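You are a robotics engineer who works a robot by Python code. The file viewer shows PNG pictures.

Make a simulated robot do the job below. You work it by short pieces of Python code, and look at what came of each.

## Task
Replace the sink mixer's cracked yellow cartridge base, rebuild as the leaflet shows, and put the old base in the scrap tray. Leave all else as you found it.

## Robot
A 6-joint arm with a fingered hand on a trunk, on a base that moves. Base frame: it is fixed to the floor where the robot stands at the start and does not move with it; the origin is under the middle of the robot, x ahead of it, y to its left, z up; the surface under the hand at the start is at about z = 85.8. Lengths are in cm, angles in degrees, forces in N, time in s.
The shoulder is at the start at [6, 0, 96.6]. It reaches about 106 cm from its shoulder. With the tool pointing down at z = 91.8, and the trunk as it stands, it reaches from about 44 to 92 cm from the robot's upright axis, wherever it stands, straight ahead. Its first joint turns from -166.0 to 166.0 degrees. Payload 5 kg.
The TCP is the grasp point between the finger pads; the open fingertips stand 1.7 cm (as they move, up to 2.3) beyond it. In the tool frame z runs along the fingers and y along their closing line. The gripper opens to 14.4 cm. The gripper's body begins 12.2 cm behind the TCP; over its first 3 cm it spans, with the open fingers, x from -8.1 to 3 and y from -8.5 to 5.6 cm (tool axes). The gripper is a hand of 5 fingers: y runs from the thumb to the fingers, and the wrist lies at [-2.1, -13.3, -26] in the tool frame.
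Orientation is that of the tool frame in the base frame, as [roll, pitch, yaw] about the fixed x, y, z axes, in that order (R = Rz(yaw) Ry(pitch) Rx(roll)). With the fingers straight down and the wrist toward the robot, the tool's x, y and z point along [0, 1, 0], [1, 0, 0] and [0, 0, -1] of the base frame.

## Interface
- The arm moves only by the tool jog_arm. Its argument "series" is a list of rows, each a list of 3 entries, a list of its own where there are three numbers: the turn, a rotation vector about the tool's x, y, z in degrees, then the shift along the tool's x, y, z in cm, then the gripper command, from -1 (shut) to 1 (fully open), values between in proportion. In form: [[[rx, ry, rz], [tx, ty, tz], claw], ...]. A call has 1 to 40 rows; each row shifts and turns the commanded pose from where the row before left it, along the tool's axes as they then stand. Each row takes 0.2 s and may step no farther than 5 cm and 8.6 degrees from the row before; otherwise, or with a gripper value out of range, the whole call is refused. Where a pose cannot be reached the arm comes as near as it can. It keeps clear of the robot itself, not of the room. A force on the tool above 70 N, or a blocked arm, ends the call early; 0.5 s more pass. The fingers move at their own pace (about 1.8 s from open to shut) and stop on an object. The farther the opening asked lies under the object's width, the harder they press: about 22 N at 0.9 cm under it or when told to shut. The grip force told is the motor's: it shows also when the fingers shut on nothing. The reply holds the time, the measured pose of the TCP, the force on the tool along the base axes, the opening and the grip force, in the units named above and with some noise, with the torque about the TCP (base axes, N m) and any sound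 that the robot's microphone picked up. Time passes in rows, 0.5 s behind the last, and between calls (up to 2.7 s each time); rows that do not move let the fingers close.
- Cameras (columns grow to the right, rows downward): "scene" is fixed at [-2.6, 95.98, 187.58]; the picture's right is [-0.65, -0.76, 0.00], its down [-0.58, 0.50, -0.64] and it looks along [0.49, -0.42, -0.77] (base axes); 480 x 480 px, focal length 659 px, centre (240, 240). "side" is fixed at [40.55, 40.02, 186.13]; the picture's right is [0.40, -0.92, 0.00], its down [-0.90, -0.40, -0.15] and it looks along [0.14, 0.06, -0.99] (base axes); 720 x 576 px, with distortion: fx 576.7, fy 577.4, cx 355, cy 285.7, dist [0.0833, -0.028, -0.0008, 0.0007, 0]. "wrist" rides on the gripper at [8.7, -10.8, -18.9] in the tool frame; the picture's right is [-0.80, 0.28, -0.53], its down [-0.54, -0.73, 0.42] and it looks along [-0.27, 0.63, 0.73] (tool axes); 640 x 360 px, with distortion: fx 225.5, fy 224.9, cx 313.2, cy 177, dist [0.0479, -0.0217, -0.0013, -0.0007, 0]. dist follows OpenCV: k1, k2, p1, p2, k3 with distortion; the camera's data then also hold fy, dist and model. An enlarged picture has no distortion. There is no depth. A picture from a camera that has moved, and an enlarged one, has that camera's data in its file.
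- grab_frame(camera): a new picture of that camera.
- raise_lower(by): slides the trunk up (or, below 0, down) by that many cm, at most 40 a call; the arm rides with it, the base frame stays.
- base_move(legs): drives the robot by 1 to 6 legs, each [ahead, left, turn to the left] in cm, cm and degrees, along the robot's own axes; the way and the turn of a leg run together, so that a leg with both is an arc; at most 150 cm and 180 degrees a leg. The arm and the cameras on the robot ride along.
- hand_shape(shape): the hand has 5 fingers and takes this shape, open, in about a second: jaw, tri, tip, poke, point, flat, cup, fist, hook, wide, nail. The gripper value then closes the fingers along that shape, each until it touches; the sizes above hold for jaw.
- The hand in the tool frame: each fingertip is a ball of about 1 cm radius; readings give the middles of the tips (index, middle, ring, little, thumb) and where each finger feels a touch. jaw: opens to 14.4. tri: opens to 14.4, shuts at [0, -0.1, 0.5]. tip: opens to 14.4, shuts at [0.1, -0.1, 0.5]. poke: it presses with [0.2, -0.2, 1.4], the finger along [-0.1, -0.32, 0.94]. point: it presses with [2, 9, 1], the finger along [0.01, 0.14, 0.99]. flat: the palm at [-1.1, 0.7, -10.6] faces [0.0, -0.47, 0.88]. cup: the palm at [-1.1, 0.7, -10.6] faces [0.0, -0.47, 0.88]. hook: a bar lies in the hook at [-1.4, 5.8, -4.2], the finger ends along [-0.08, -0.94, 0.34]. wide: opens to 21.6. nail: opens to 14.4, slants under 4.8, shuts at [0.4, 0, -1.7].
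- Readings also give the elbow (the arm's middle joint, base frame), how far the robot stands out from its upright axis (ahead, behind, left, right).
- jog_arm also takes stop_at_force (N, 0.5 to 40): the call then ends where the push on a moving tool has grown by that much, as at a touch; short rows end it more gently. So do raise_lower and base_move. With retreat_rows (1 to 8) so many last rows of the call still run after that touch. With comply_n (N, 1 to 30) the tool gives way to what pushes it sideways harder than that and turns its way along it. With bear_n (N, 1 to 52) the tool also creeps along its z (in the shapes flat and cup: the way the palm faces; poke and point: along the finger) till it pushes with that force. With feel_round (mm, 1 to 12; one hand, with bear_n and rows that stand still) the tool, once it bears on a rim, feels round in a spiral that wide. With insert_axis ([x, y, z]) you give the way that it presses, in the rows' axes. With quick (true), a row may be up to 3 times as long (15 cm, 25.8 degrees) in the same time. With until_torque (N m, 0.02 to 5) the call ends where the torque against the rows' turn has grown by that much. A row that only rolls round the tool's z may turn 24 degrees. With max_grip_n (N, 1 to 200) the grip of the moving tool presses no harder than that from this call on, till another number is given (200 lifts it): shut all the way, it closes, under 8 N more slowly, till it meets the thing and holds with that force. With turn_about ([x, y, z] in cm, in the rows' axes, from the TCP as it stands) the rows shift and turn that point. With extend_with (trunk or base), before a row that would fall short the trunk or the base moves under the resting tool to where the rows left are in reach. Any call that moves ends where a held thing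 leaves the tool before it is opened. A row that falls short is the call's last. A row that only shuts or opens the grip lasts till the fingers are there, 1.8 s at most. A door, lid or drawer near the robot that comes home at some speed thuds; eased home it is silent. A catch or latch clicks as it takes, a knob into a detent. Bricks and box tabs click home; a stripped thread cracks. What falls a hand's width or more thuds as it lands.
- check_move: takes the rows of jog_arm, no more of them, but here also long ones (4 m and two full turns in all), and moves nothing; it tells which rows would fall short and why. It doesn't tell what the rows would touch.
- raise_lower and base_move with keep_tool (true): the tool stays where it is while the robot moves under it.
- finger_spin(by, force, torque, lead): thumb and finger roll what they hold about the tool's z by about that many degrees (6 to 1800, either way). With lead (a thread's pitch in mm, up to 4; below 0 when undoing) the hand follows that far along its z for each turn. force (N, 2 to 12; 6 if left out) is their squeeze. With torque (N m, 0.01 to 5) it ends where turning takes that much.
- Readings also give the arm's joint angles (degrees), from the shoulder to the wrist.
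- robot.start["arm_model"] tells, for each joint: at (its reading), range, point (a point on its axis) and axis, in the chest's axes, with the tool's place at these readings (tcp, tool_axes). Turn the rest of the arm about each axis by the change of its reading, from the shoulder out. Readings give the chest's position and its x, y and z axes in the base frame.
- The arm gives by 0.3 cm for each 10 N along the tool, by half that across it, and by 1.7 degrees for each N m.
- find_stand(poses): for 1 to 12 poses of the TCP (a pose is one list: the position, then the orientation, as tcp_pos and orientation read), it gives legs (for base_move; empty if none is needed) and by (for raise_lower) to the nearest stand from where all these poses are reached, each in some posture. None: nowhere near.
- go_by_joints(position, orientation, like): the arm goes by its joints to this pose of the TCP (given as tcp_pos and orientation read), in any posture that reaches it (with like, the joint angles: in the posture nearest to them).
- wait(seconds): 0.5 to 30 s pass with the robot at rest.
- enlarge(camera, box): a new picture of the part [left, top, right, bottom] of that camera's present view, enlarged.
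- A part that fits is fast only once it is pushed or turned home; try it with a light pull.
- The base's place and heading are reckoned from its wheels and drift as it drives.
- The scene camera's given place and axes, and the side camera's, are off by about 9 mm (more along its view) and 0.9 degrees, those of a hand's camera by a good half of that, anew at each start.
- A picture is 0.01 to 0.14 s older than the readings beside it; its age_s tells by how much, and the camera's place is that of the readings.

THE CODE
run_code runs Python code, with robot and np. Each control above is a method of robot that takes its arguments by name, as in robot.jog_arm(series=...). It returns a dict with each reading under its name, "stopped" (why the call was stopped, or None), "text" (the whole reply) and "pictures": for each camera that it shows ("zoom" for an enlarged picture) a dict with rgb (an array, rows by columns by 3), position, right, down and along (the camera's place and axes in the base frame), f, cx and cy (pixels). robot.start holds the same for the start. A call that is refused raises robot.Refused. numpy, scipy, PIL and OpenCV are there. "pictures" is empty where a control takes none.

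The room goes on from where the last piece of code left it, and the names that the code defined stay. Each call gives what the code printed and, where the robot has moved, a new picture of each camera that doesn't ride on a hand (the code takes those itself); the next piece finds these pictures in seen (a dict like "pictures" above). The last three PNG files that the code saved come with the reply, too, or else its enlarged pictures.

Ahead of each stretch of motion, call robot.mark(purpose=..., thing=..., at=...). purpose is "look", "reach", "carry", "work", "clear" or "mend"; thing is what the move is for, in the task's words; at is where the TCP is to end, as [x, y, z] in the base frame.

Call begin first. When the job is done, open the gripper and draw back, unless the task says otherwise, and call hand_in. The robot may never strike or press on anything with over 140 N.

Request:
begin()

```text
The code runs in /workdir/runs/start0.
clock: 0.0
tcp_pos: [42.8, 32.6, 99.08]
orientation: [180.0, 0.2, 90.0]
ft_force: [-0.7, -0.4, 1.0]
moment: [0.01, 0.0, 0.02]
grip_width: 14.37
grip_force: 0.0
shape: jaw
fingertips: [[0.86, 8.08, 0.53], [-1.63, 8.16, 0.6], [-3.87, 8.29, 0.02], [-6.0, 7.96, -2.59], [0.0, -8.29, 0.38]]
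joint angles: [-52.2, -9.8, 0.0, 115.0, -52.9, 65.1, 49.9]
elbow: [4.65, -1.55, 131.87]
trunk travel left (down, up): [-37.5, 21.5]
robot x, y, heading: [0.01, -0.14, 0.0]
stands out: [53.7, 31.9, 43.1, 31.9]
chest position: [0.01, 0.04, 96.6]
chest axes: [[1.0, 0.0, -0.0002], [0.0, 1.0, -0.0011], [0.0002, 0.0011, 1.0]]
at 0 s; pictures: scene, side
```

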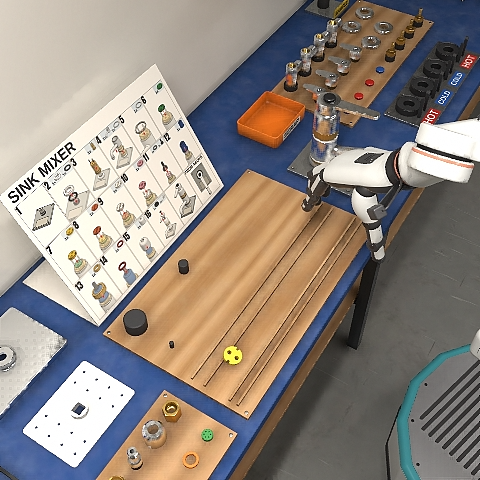

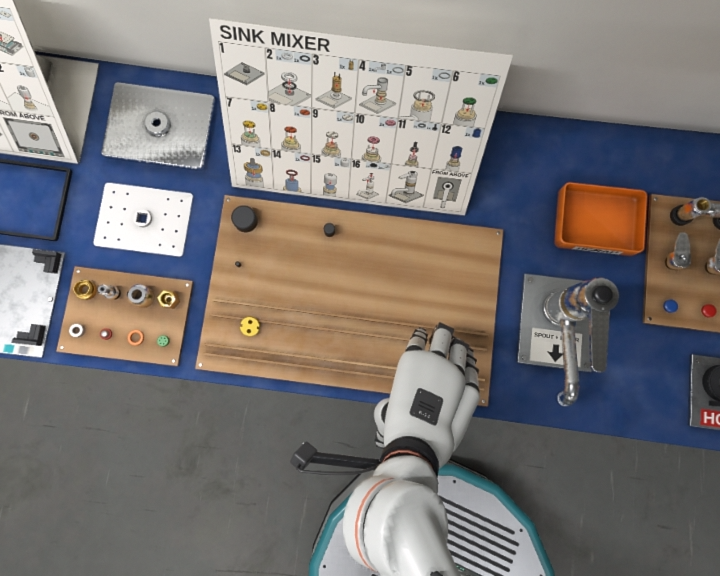

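```python
import json
print({k:v for k,v in robot.start.items() if k not in('pictures',)})
for k,p in robot.start['pictures'].items():
    print(k,{a:b for a,b in p.items() if a!='rgb'})
from PIL import Image
def save(p,name): Image.fromarray(p['rgb'] if isinstance(p,dict) else p).save(name)
r=robot.enlarge(camera='side',box=[200,10,520,220])
print({a:b for a,b in r['pictures']['zoom'].items() if a!='rgb'}, r['pictures']['zoom']['rgb'].shape)
save(r['pictures']['zoom'],'a.png')
r=robot.enlarge(camera='scene',box=[0,60,230,330])
save(r['pictures']['zoom'],'b.png')
```

```text
{'stopped': None, 'text': 'clock: 0.0\ntcp_pos: [42.8, 32.6, 99.08]\norientation: [180.0, 0.2, 90.0]\nft_force: [-0.7, -0.4, 1.0]\nmoment: [0.01, 0.0, 0.02]\ngrip_width: 14.37\ngrip_force: 0.0\nshape: jaw\nfingertips: [[0.86, 8.08, 0.53], [-1.63, 8.16, 0.6], [-3.87, 8.29, 0.02], [-6.0, 7.96, -2.59], [0.0, -8.29, 0.38]]\njoint angles: [-52.2, -9.8, 0.0, 115.0, -52.9, 65.1, 49.9]\nelbow: [4.65, -1.55, 131.87]\ntrunk travel left (down, up): [-37.5, 21.5]\nrobot x, y, heading: [0.01, -0.14, 0.0]\nstands out: [53.7, 31.9, 43.1, 31.9]\nchest position: [0.01, 0.04, 96.6]\nchest axes: [[1.0, 0.0, -0.0002], [0.0, 1.0, -0.0011], [0.0002, 0.0011, 1.0]]', 'clock': 0.0, 'tcp_pos': [42.8, 32.6, 99.08], 'orientation': [180.0, 0.2, 90.0], 'ft_force': [-0.7, -0.4, 1.0], 'moment': [0.01, 0.0, 0.02], 'grip_width': 14.37, 'grip_force': 0.0, 'shape': 'jaw', 'fingertips': [[0.86, 8.08, 0.53], [-1.63, 8.16, 0.6], [-3.87, 8.29, 0.02], [-6.0, 7.96, -2.59], [0.0, -8.29, 0.38]], 'joint angles': [-52.2, -9.8, 0.0, 115.0, -52.9, 65.1, 49.9], 'elbow': [4.65, -1.55, 131.87], 'trunk travel left (down, up)': [-37.5, 21.5], 'robot x, y, heading': [0.01, -0.14, 0.0], 'stands out': [53.7, 31.9, 43.1, 31.9], 'chest position': [0.01, 0.04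, 96.6], 'chest axes': [[1.0, 0.0, -0.0002], [0.0, 1.0, -0.0011], [0.0002, 0.0011, 1.0]], 'arm_model': {'at': [-52.2, -9.83, 0.0, 115.04, -52.9, 65.13, 49.86], 'range': [[-164.0, 164.0], [-84.0, 118.0], [0.0, 0.0], [2.0, 147.0], [-164.0, 164.0], [-164.0, 164.0], [-172.0, 172.0]], 'point': [[5.98, -0.09, -17.14], [5.98, -0.1, 0.03], [4.86, -1.55, 10.48], [4.63, -1.87, 35.55], [13.02, 8.95, 35.89], [29.53, 30.23, 28.6], [33.74, 30.24, 23.01]], 'axis': [[0.0002, 0.0011, -1.0], [-0.7901, 0.6129, 0.0005], [0.0, 0.0, 0.0], [-0.7901, 0.6129, 0.0005], [0.5915, 0.7627, -0.2614], [-0.2277, 0.5592, -0.7972], [0.6018, 0.001, -0.7986]], 'slides': [False, False, False, False, False, False, False], 'tcp': [42.86, 32.4, 2.58], 'tool_axes': [[-0.0001, 1.0, 0.0012], [1.0, 0.0001, 0.0], [0.0, 0.0012, -1.0]]}}
scene {'position': array([ -2.6 ,  95.98, 187.58]), 'right': array([-0.6544, -0.7562,  0.    ]), 'down': array([-0.5789,  0.501 , -0.6434]), 'along': array([ 0.4865, -0.421 , -0.7655]), 'f': 659.4, 'cx': 240.0, 'cy': 240.0, 'age_s': 0.035}
wrist {'position': array([ 32.25,  41.35, 117.98]), 'right': array([ 0.2846, -0.796 ,  0.5343]), 'down': array([-0.7267, -0.5426, -0.4213]), 'along': array([ 0.6253, -0.2683, -0.7328]), 'f': 225.5, 'cx': 313.2, 'cy': 177.0, 'fy': 224.9, 'dist': array([ 0.0479, -0.0217, -0.0013, -0.0007,  0.    ]), 'model': 'radial', 'age_s': 0.04}
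side {'position': array([ 40.55,  40.02, 186.13]), 'right': array([ 0.403 , -0.9152,  0.    ]), 'down': array([-0.9043, -0.3982, -0.1538]), 'along': array([ 0.1407,  0.062 , -0.9881]), 'f': 576.7, 'cx': 355.0, 'cy': 285.7, 'fy': 577.4, 'dist': array([ 0.0833, -0.028 , -0.0008,  0.0007,  0.    ]), 'model': 'radial', 'age_s': 0.043}
{'position': array([ 40.55,  40.02, 186.13]), 'right': array([ 0.403 , -0.9152,  0.    ]), 'down': array([-0.9043, -0.3982, -0.1538]), 'along': array([ 0.1407,  0.062 , -0.9881]), 'f': 1307.2, 'cx': 349.1, 'cy': 650.2, 'age_s': 0.043} (579, 720, 3)
at 0 s; pictures: a.png, b.png
```

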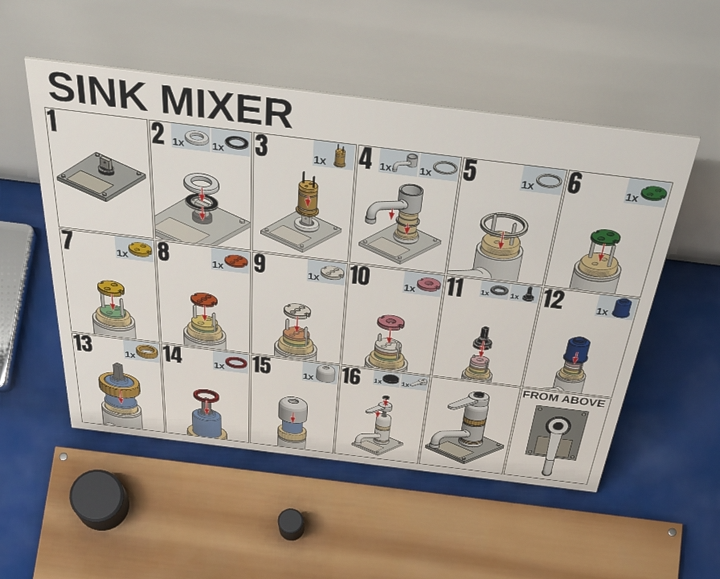

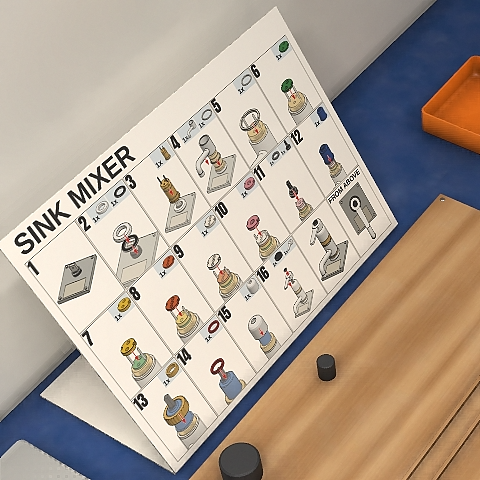

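```python
def zoom(cam,box,name=None):
    r=robot.enlarge(camera=cam,box=[int(b) for b in box]); p=r['pictures']['zoom']
    if name: save(p,name)
    return p
zoom('side',[212,38,332,134],'a.png')
zoom('side',[310,45,430,141],'b.png')
zoom('side',[400,50,520,146],'c.png')
```

```text
at 0 s; pictures: a.png, b.png, c.png
```

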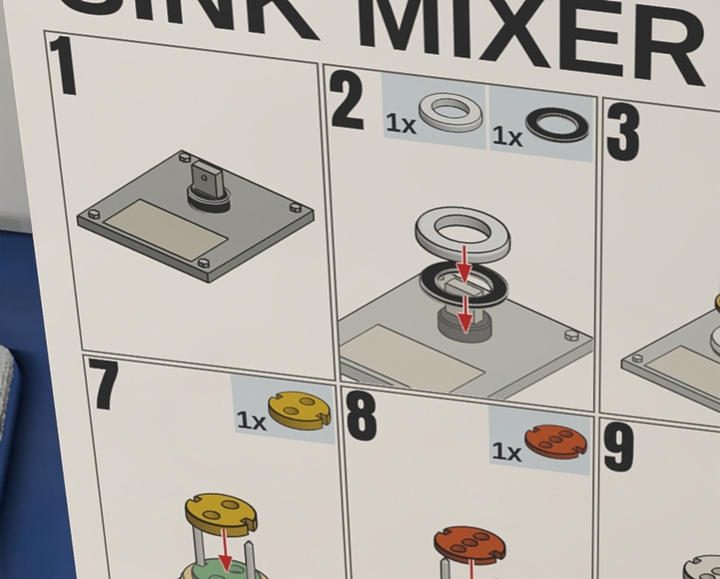

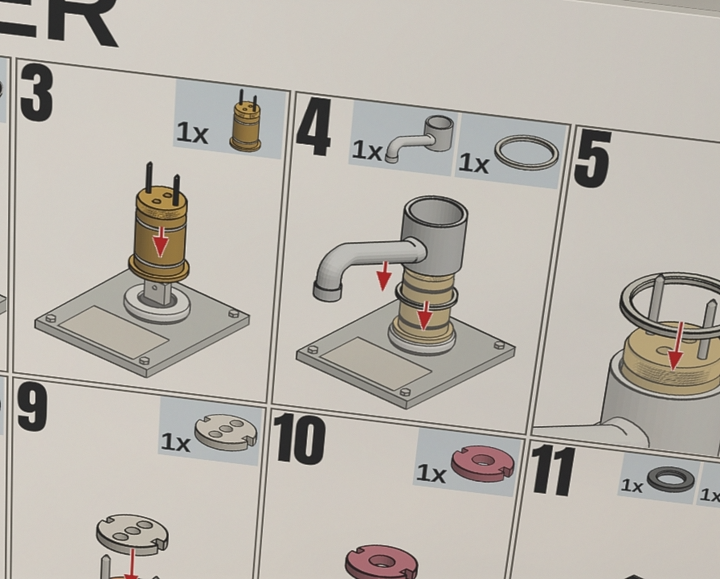

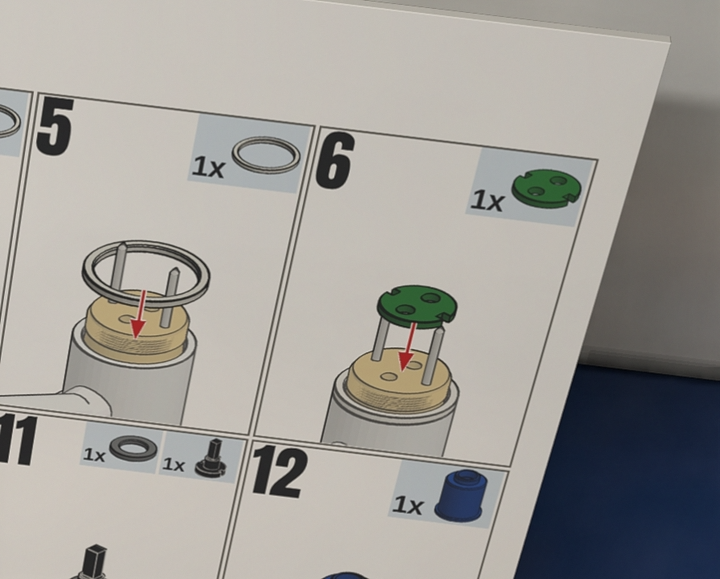

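```python
zoom('side',[220,100,340,196],'a.png')
zoom('side',[300,105,420,201],'b.png')
zoom('side',[380,120,500,216],'c.png')
```

```text
at 0 s; pictures: a.png, b.png, c.png
```

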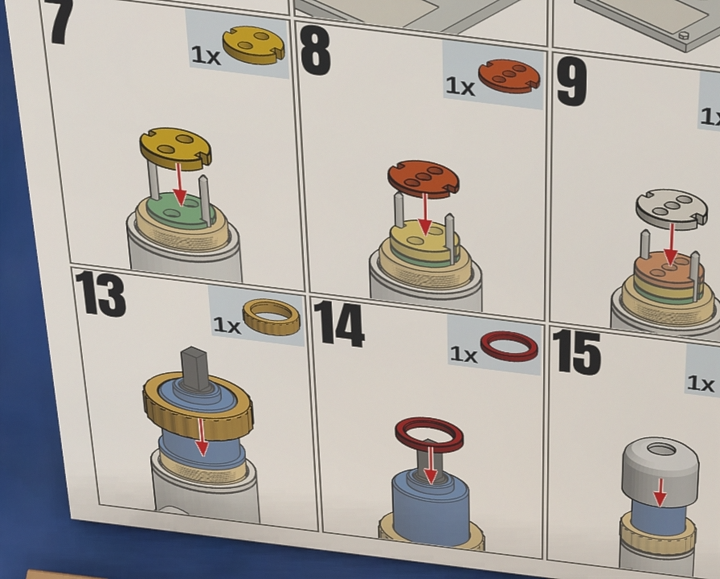

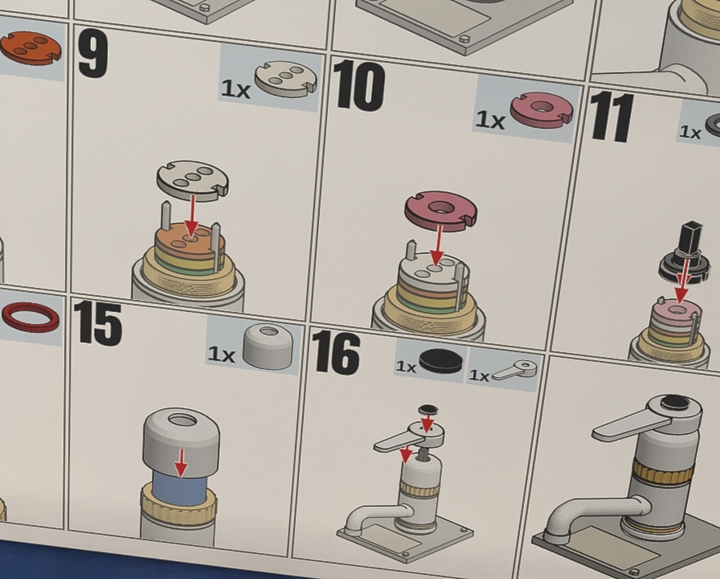

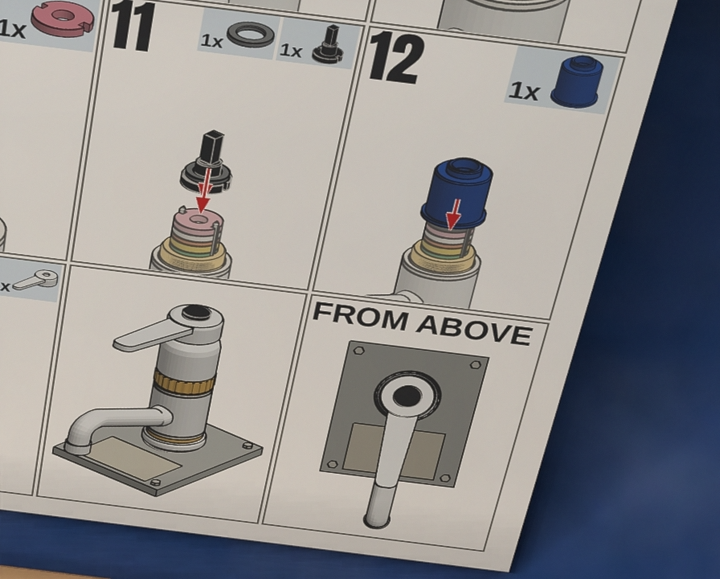

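```python
zoom('side',[505,260,645,420],'a.png')
zoom('scene',[280,80,390,190],'b.png')
zoom('side',[190,190,350,380],'c.png')
```

```text
at 0 s; pictures: a.png, b.png, c.png
```

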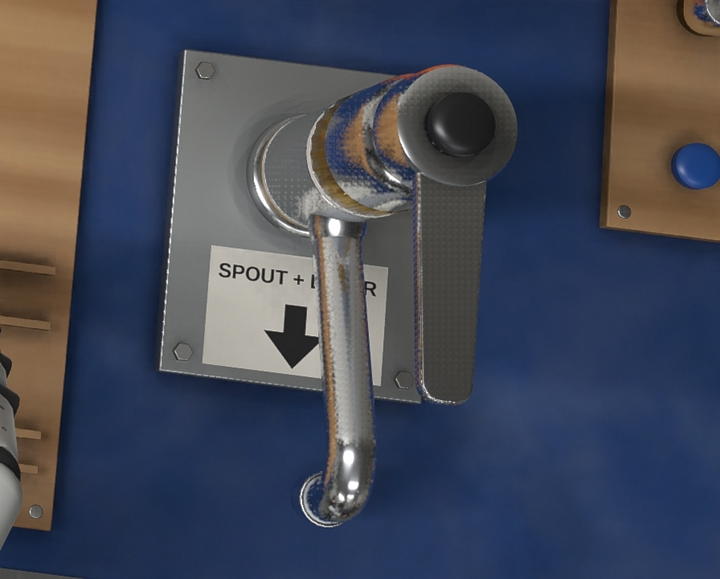

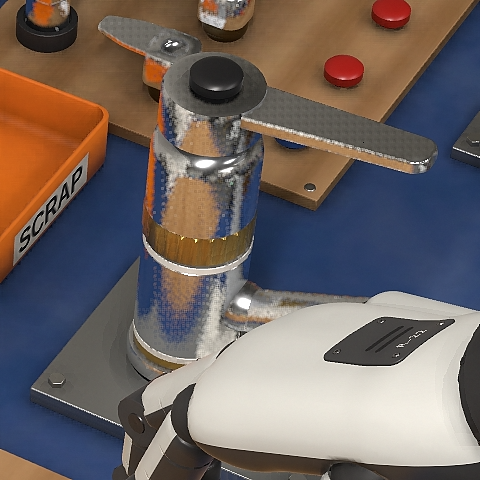

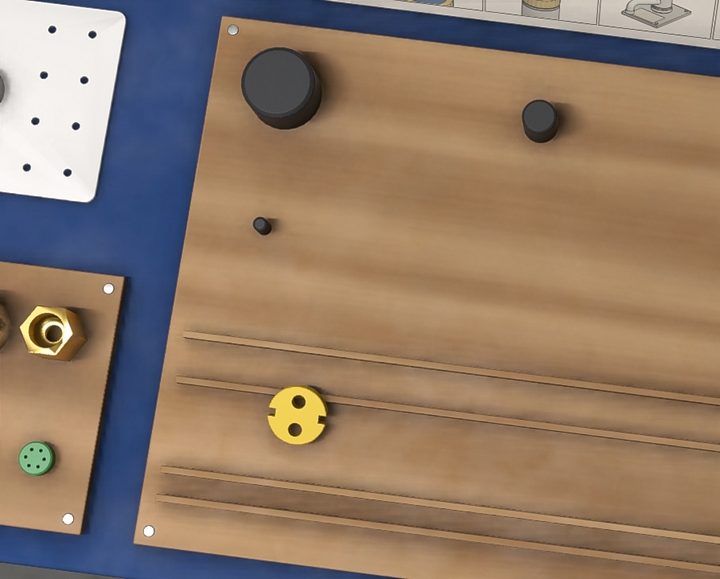

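```python
zoom('side',[222,302,282,350],'a.png')
zoom('scene',[200,325,265,390],'b.png')
zoom('scene',[100,160,380,440],'c.png')
```

```text
at 0 s; pictures: a.png, b.png, c.png
```

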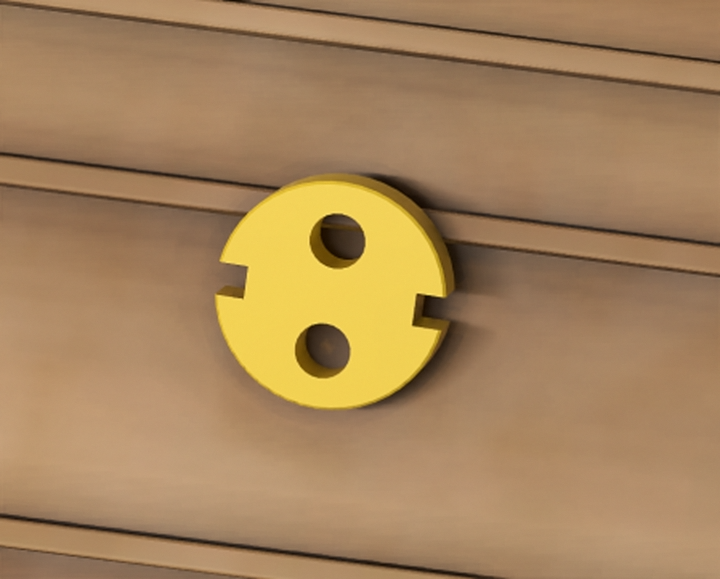

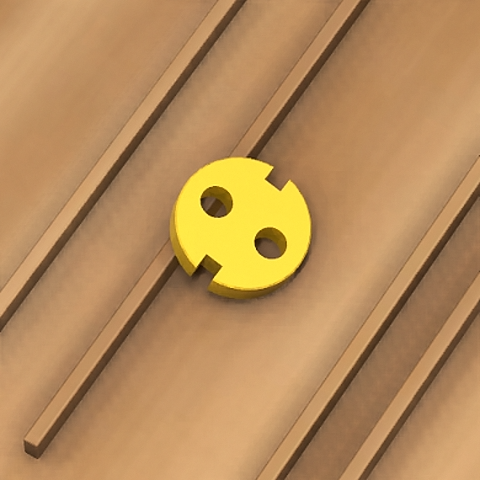

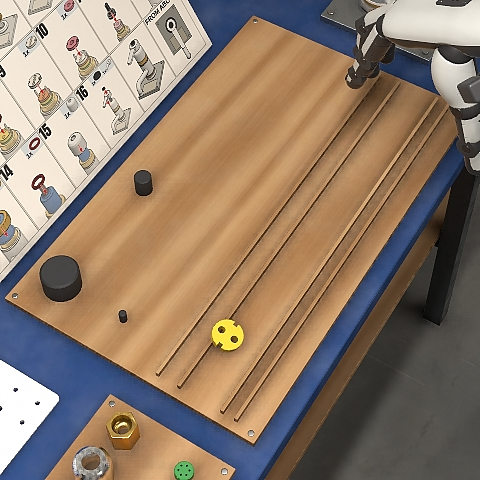

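```python
zoom('side',[385,115,445,175],'a.png')
zoom('side',[228,140,318,196],'b.png')
zoom('side',[340,150,400,205],'c.png')
```

```text
at 0 s; pictures: a.png, b.png, c.png
```

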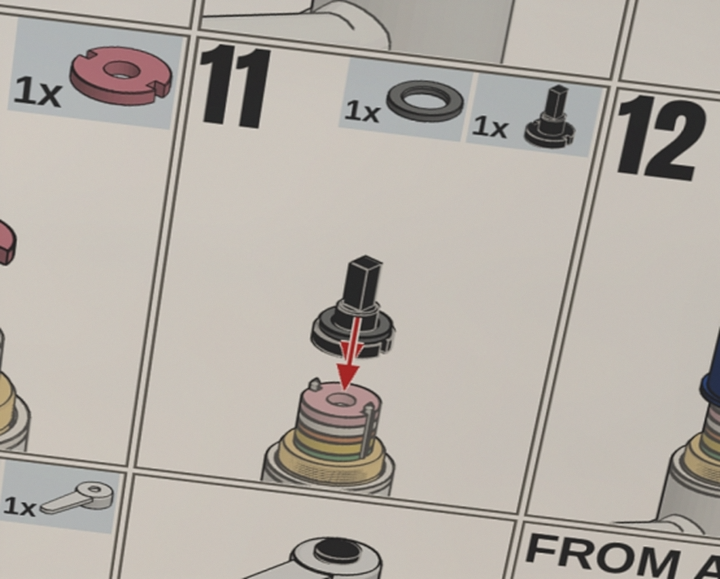

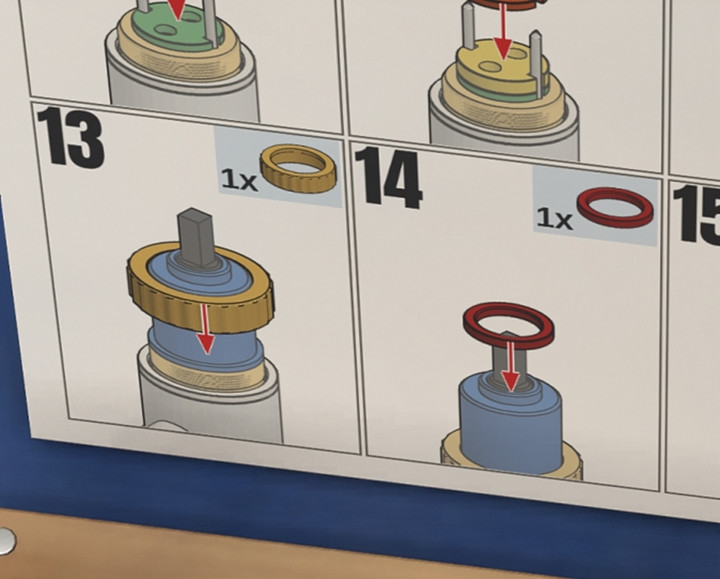

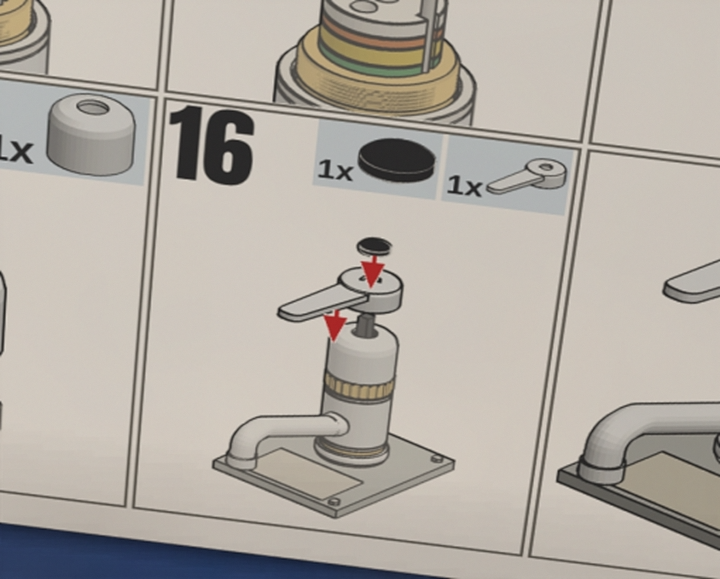

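```python
import cv2
from scipy.spatial.transform import Rotation as Rot
np.set_printoptions(precision=2,suppress=True,linewidth=150)
def ray(p,u,v):
    fx=p['f']; fy=p.get('fy',fx)
    if 'dist' in p:
        K=np.array([[fx,0,p['cx']],[0,fy,p['cy']],[0,0,1.]])
        x,y=cv2.undistortPoints(np.array([[[u,v]]],float),K,np.array(p['dist']))[0,0]
    else: x,y=(u-p['cx'])/fx,(v-p['cy'])/fy
    d=np.array(p['along'])+x*np.array(p['right'])+y*np.array(p['down'])
    return np.array(p['position'],float),d/np.linalg.norm(d)
def onz(p,u,v,z):
    o,d=ray(p,u,v); return o+d*(z-o[2])/d[2]
def proj(p,X):
    X=np.atleast_2d(X)-np.array(p['position'])
    z=X@np.array(p['along']); x=X@np.array(p['right'])/z; y=X@np.array(p['down'])/z
    fx=p['f']; fy=p.get('fy',fx)
    if 'dist' in p:
        k1,k2,p1,p2,k3=p['dist']; r2=x*x+y*y; k=1+k1*r2+k2*r2**2+k3*r2**3
        x,y=x*k+2*p1*x*y+p2*(r2+2*x*x), y*k+p1*(r2+2*y*y)+2*p2*x*y
    return np.squeeze(np.stack([fx*x+p['cx'],fy*y+p['cy']],-1))
def tri(*obs):
    A=np.zeros((3,3));b=np.zeros(3);rs=[]
    for p,u,v in obs:
        o,d=ray(p,u,v);M=np.eye(3)-np.outer(d,d);A+=M;b+=M@o;rs.append((o,M))
    X=np.linalg.solve(A,b)
    return X,[round(float(np.linalg.norm(M@(X-o))),2) for o,M in rs]
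S0=robot.start['pictures']['side'];C0=robot.start['pictures']['scene']
zs=zoom('side',[505,260,645,420]); zc=zoom('scene',[280,80,390,190])
print('cap',tri((zs,463,122),(zc,216,73)))
print('lever tip',tri((zs,446,401),(zc,434,151)))
print('bolt',tri((zs,205,70),(zc,57,379)))
zs2=zoom('side',[222,302,282,350]); zc2=zoom('scene',[200,325,265,390])
print('hole1',tri((zs2,337,240),(zc2,216,201)),'hole2',tri((zs2,322,350),(zc2,270,242)))
print('notchL',tri((zs2,246,282),(zc2,212,260)),'notchR',tri((zs2,416,310),(zc2,274,185)))
zs3=zoom('side',[190,190,350,380]); zc3=zoom('scene',[100,160,380,440])
for n,a,b in [('big',(279,82),(60,272)),('mid',(539,115),(143,177)),('small',(260,224),(122,313)),('screwTL',(232,30),(15,296)),('screwBL',(148,531),(251,433)),('rail1',(184,333),(157,374)),('rail2',(177,379),(179,385)),('rail3',(162,468),(222,411)),('rail4',(157,497),(237,420))]:
    print(n,tri((zs3,*a),(zc3,*b)))
print('screwTR',tri((S0,498,234),(C0,248.5,172)))
for n,a in [('matTL',(225,195)),('matTR',(503,229)),('matBR',(488,405)),('matBL',(196,369)),('tray',(600,220))]:
    print(n,onz(S0,*a,85.8))
save(robot.start['pictures']['wrist'],'a.png')
```

```text
cap (array([ 65.03,  13.55, 106.3 ]), [0.45, 0.45])
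lever tip (array([ 54.72,  10.66, 106.71]), [0.42, 0.42])
bolt (array([67.59, 19.66, 89.29]), [0.4, 0.4])
hole1 (array([41.77, 59.74, 89.83]), [0.2, 0.2]) hole2 (array([40.31, 59.36, 89.45]), [0.2, 0.2])
notchL (array([40.75, 60.71, 89.6 ]), [0.21, 0.21]) notchR (array([41.33, 58.37, 89.59]), [0.19, 0.19])
big (array([57.41, 68.2 , 90.55]), [0.08, 0.08])
mid (array([61.63, 54.18, 90.41]), [0.16, 0.16])
small (array([49.85, 66.  , 89.6 ]), [0.17, 0.17])
screwTL (array([59.52, 72.71, 88.15]), [0.07, 0.07])
screwBL (array([32.01, 64.44, 88.8 ]), [0.18, 0.18])
rail1 (array([42.6 , 67.36, 88.88]), [0.12, 0.12])
rail2 (array([40.15, 66.54, 89.13]), [0.15, 0.15])
rail3 (array([35.4 , 65.16, 89.08]), [0.15, 0.15])
rail4 (array([33.83, 64.69, 89.04]), [0.1, 0.1])
screwTR (array([73.01, 27.5 , 88.69]), [0.5, 0.5])
matTL [60.48 74.29 85.8 ]
matTR [74.74 26.36 85.8 ]
matBR [45.22 17.48 85.8 ]
matBL [30.69 65.4  85.8 ]
tray [82.97 11.48 85.8 ]
at 0 s; pictures: a.png
```

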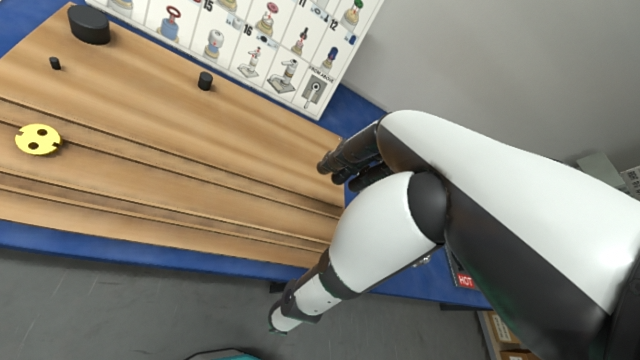

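```python
import pickle,os
from PIL import ImageDraw
W0=robot.grab_frame(camera='wrist')['pictures']['wrist']
def zoom_at(cam,u,v,k=6):
    W,H={'side':(720,576),'scene':(480,480),'wrist':(640,360)}[cam]
    w,h=W/k,H/k
    l=int(np.clip(round(u-w/2),0,W-w)); t=int(np.clip(round(v-h/2),0,H-h))
    return zoom(cam,[l,t,l+int(w),t+int(h)])
def crop(p,u,v,s=60,k=2):
    im=Image.fromarray(p['rgb']).crop((int(round(u))-s,int(round(v))-s,int(round(u))+s,int(round(v))+s)).resize((2*s*k,2*s*k),Image.BICUBIC)
    return im
def dirpx(p_from,u,v,p_to):
    o,d=ray(p_from,u,v); return proj(p_to,o+d*100)
def montage(ims,labels,name,cols=4):
    w,h=ims[0].size; rows=(len(ims)+cols-1)//cols
    M=Image.new('RGB',(w*cols,h*rows)); d=ImageDraw.Draw(M)
    for i,(im,l) in enumerate(zip(ims,labels)):
        M.paste(im,((i%cols)*w,(i//cols)*h)); d.text(((i%cols)*w+3,(i//cols)*h+3),l,fill=(255,0,255))
    M.save(name)
z=zoom('wrist',[0,0,213,120],'a.png'); print({a:b for a,b in z.items() if a!='rgb'},z['rgb'].shape)
z=zoom('wrist',[0,100,160,190],'b.png')
z=zoom('wrist',[240,60,453,180],'c.png')
```

```text
{'position': array([ 32.25,  41.35, 117.98]), 'right': array([ 0.28, -0.8 ,  0.53]), 'down': array([-0.73, -0.54, -0.42]), 'along': array([ 0.63, -0.27, -0.73]), 'f': 646.0, 'cx': 917.3, 'cy': 517.1, 'age_s': 0.04} (358, 640, 3)
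at 0 s; pictures: a.png, b.png, c.png
```

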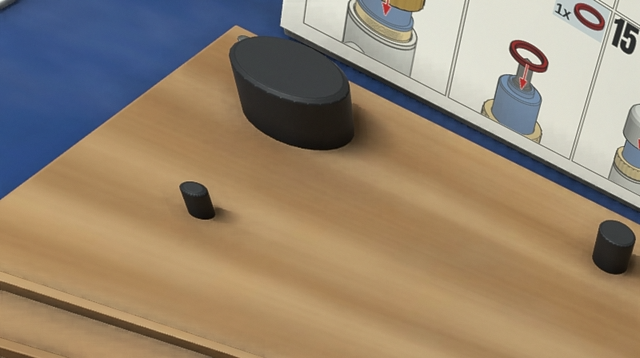

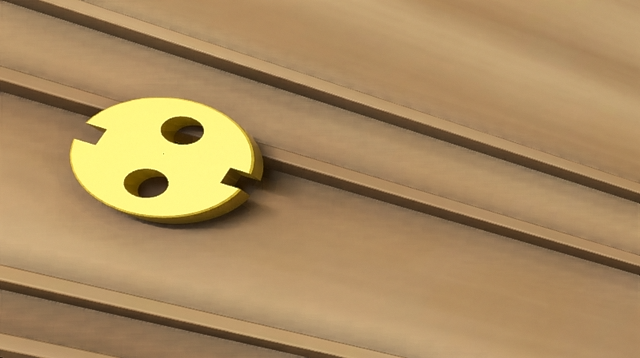

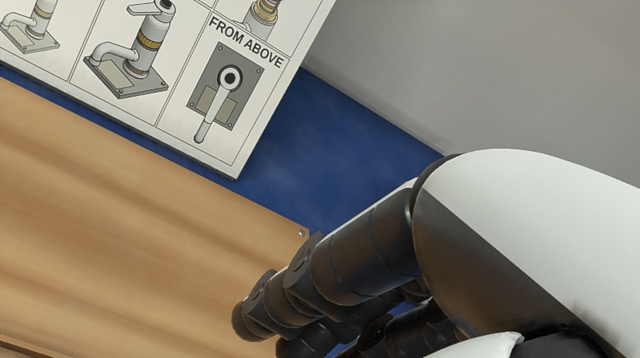

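```python
SZ={'side':(720,576),'scene':(480,480),'wrist':(640,360)}
def mosaic(cam,box=None,k=4):
    W,H=SZ[cam]; base=robot.grab_frame(camera=cam)['pictures'][cam]
    if box is None: box=[0,0,W,H]
    l,t,r,b=box
    f=base['f']*k; cx=(base['cx']-l)*k; cy=(base['cy']-t)*k
    out=np.zeros((int((b-t)*k),int((r-l)*k),3),np.uint8)
    w,h=W/k*0.9,H/k*0.9
    nx=int(np.ceil((r-l)/(w*0.85))); ny=int(np.ceil((b-t)/(h*0.85)))
    poses=[]
    for x0 in np.linspace(l,max(l,r-w),nx):
        for y0 in np.linspace(t,max(t,b-h),ny):
            z=zoom(cam,[x0,y0,min(W,x0+w),min(H,y0+h)])
            poses.append(np.r_[z['position'],z['right'],z['down'],z['along']])
            s=f/z['f']; A=np.array([[s,0,cx-s*z['cx']],[0,s,cy-s*z['cy']]])
            im=cv2.warpAffine(z['rgb'],A,out.shape[1::-1],flags=cv2.INTER_CUBIC)
            m=np.zeros(z['rgb'].shape[:2],np.uint8); m[3:-3,3:-3]=255
            m=cv2.warpAffine(m,A,out.shape[1::-1],flags=cv2.INTER_NEAREST)>0
            out[m]=im[m]
    P=np.mean(poses,0)
    return dict(rgb=out,position=P[:3],right=P[3:6],down=P[6:9],along=P[9:12],f=f,cx=cx,cy=cy,cam=cam,sd=np.std(poses,0))
import time
t=time.time()
MS=mosaic('side',[0,0,720,450]); MC=mosaic('scene'); MW=mosaic('wrist',[0,0,500,340])
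print(time.time()-t, MW['sd'])
for M,n in((MS,'a'),(MC,'b'),(MW,'c')):
    im=Image.fromarray(M['rgb']); im.save(f'm_{n}.jpg',quality=95); im.resize((im.width//2,im.height//2),Image.LANCZOS).save(n+'.png')
```

```text
96.23639345169067 [0. 0. 0. 0. 0. 0. 0. 0. 0. 0. 0. 0.]
at 0 s; pictures: a.png, b.png, c.png
```

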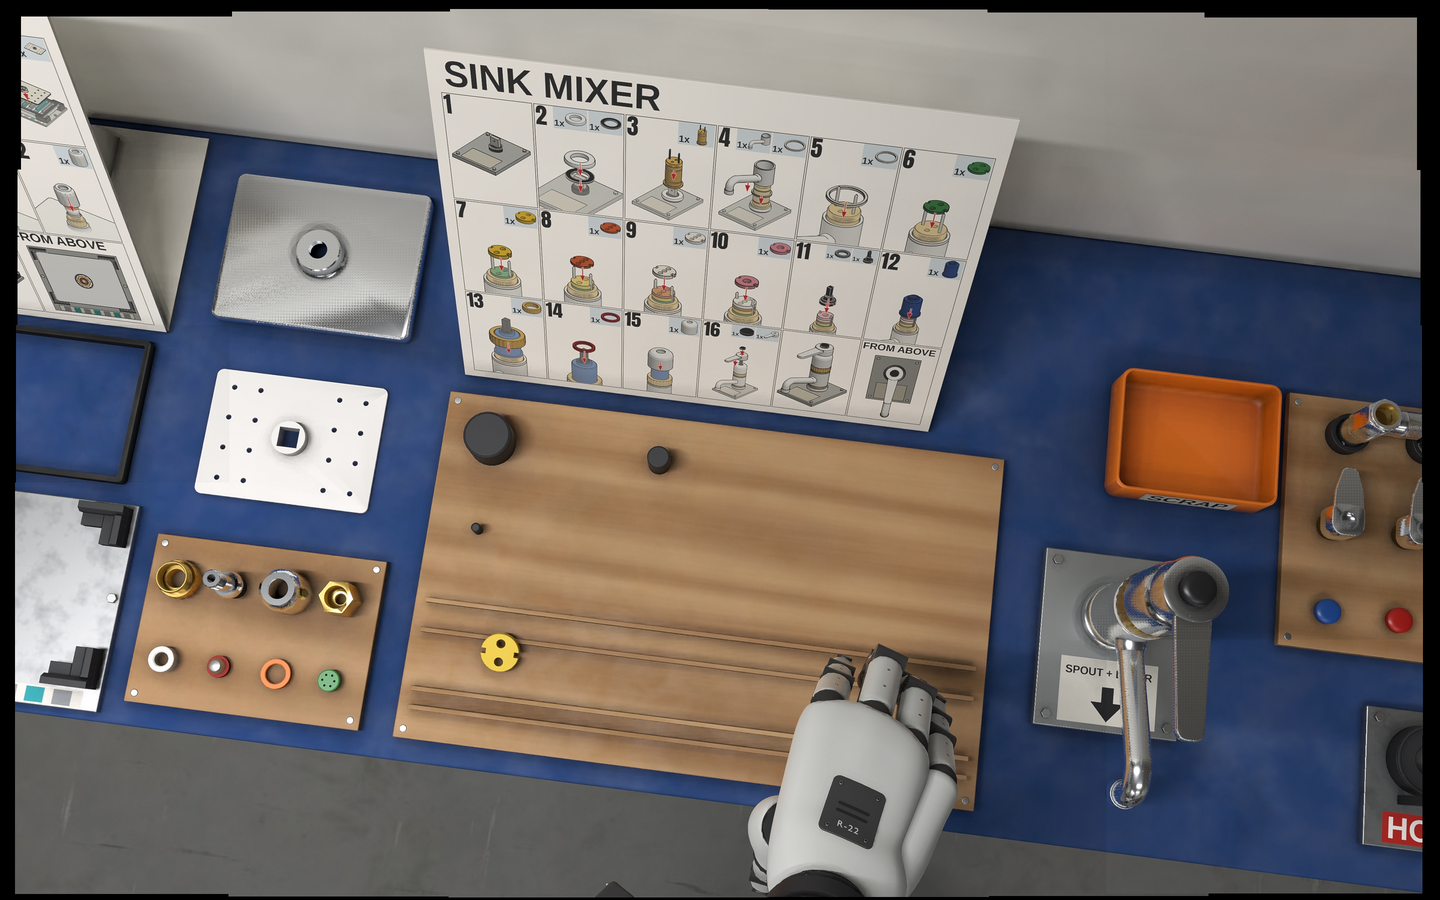

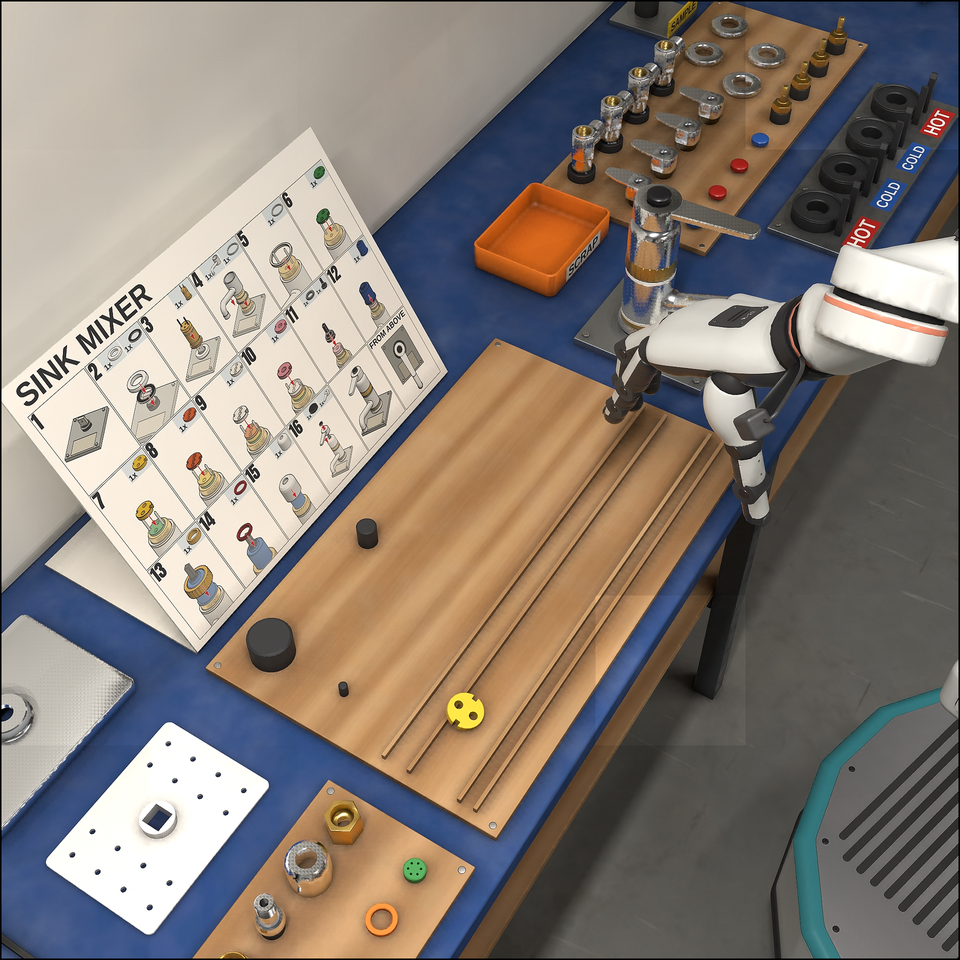

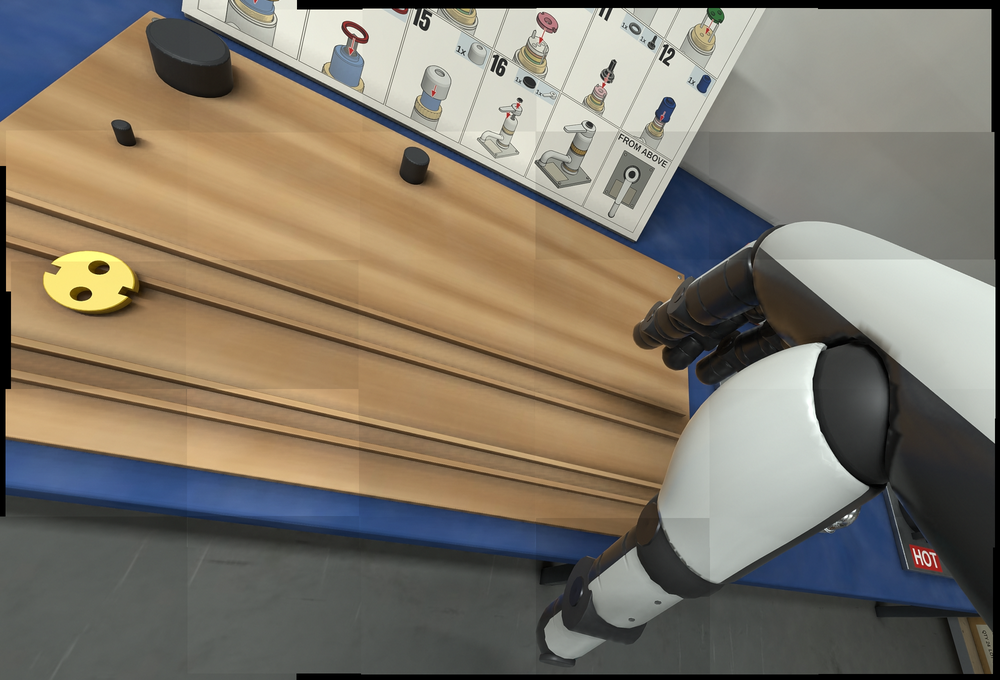

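```python
F={ # half-size mosaic px: side, scene, wrist
'sTL':((458,401),(217.5,666),None),
'sTR':((994.5,467),(498,345),(681,277)),
'sBL':((402.5,728.5),(493,825.5),None),
'big':((487.5,436),(270,638),(189,40)),
'mid':((658,457.5),(366.5,526),(415.5,155)),
'small':((476,527.5),(343,686),(121,125)),
'h1':((501,643.5),(458.5,705),(99,267.5)),
'h2':((498.5,661.5),(473.5,716),(80,293.5)),
'cap':((1198,588),(659,193),None),
'b1':((1059,559),(586,334),None),
'lb1':((376,570),(331,791),None),
'lb2':((349.5,720),(461.5,870.5),None),
'rs':((1287,636.5),(702,246),None),
'red':((1399,620),(717.5,191),None),
'w1':((366,403.5),(168,744),None),
'w2':((216.5,477),(149.5,907),None),
'w3':((349.5,493.5),(244,791),None),
'w4':((234.5,387),(72,855),None),
}
def marked(p,u,v,s=30,k=4):
    u0,v0=int(round(u))-s,int(round(v))-s
    im=Image.fromarray(p['rgb']).crop((u0,v0,u0+2*s,v0+2*s)).resize((2*s*k,2*s*k),Image.BICUBIC)
    d=ImageDraw.Draw(im); x,y=(u-u0+.5)*k,(v-v0+.5)*k
    d.line([x-6,y,x+6,y],fill=(255,0,0)); d.line([x,y-6,x,y+6],fill=(255,0,0))
    return im
for j,(M,n) in enumerate(((MS,'a'),(MC,'b'),(MW,'c'))):
    ims=[];ls=[]
    for k,v in F.items():
        if v[j]: ims.append(marked(M,v[j][0]*2,v[j][1]*2,s=(60 if k in('big','cap') else 30),k=(2 if k in('big','cap') else 4)));ls.append(k)
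    montage(ims,ls,n+'.png',cols=5)
```

```text
at 0 s; pictures: a.png, b.png, c.png
```

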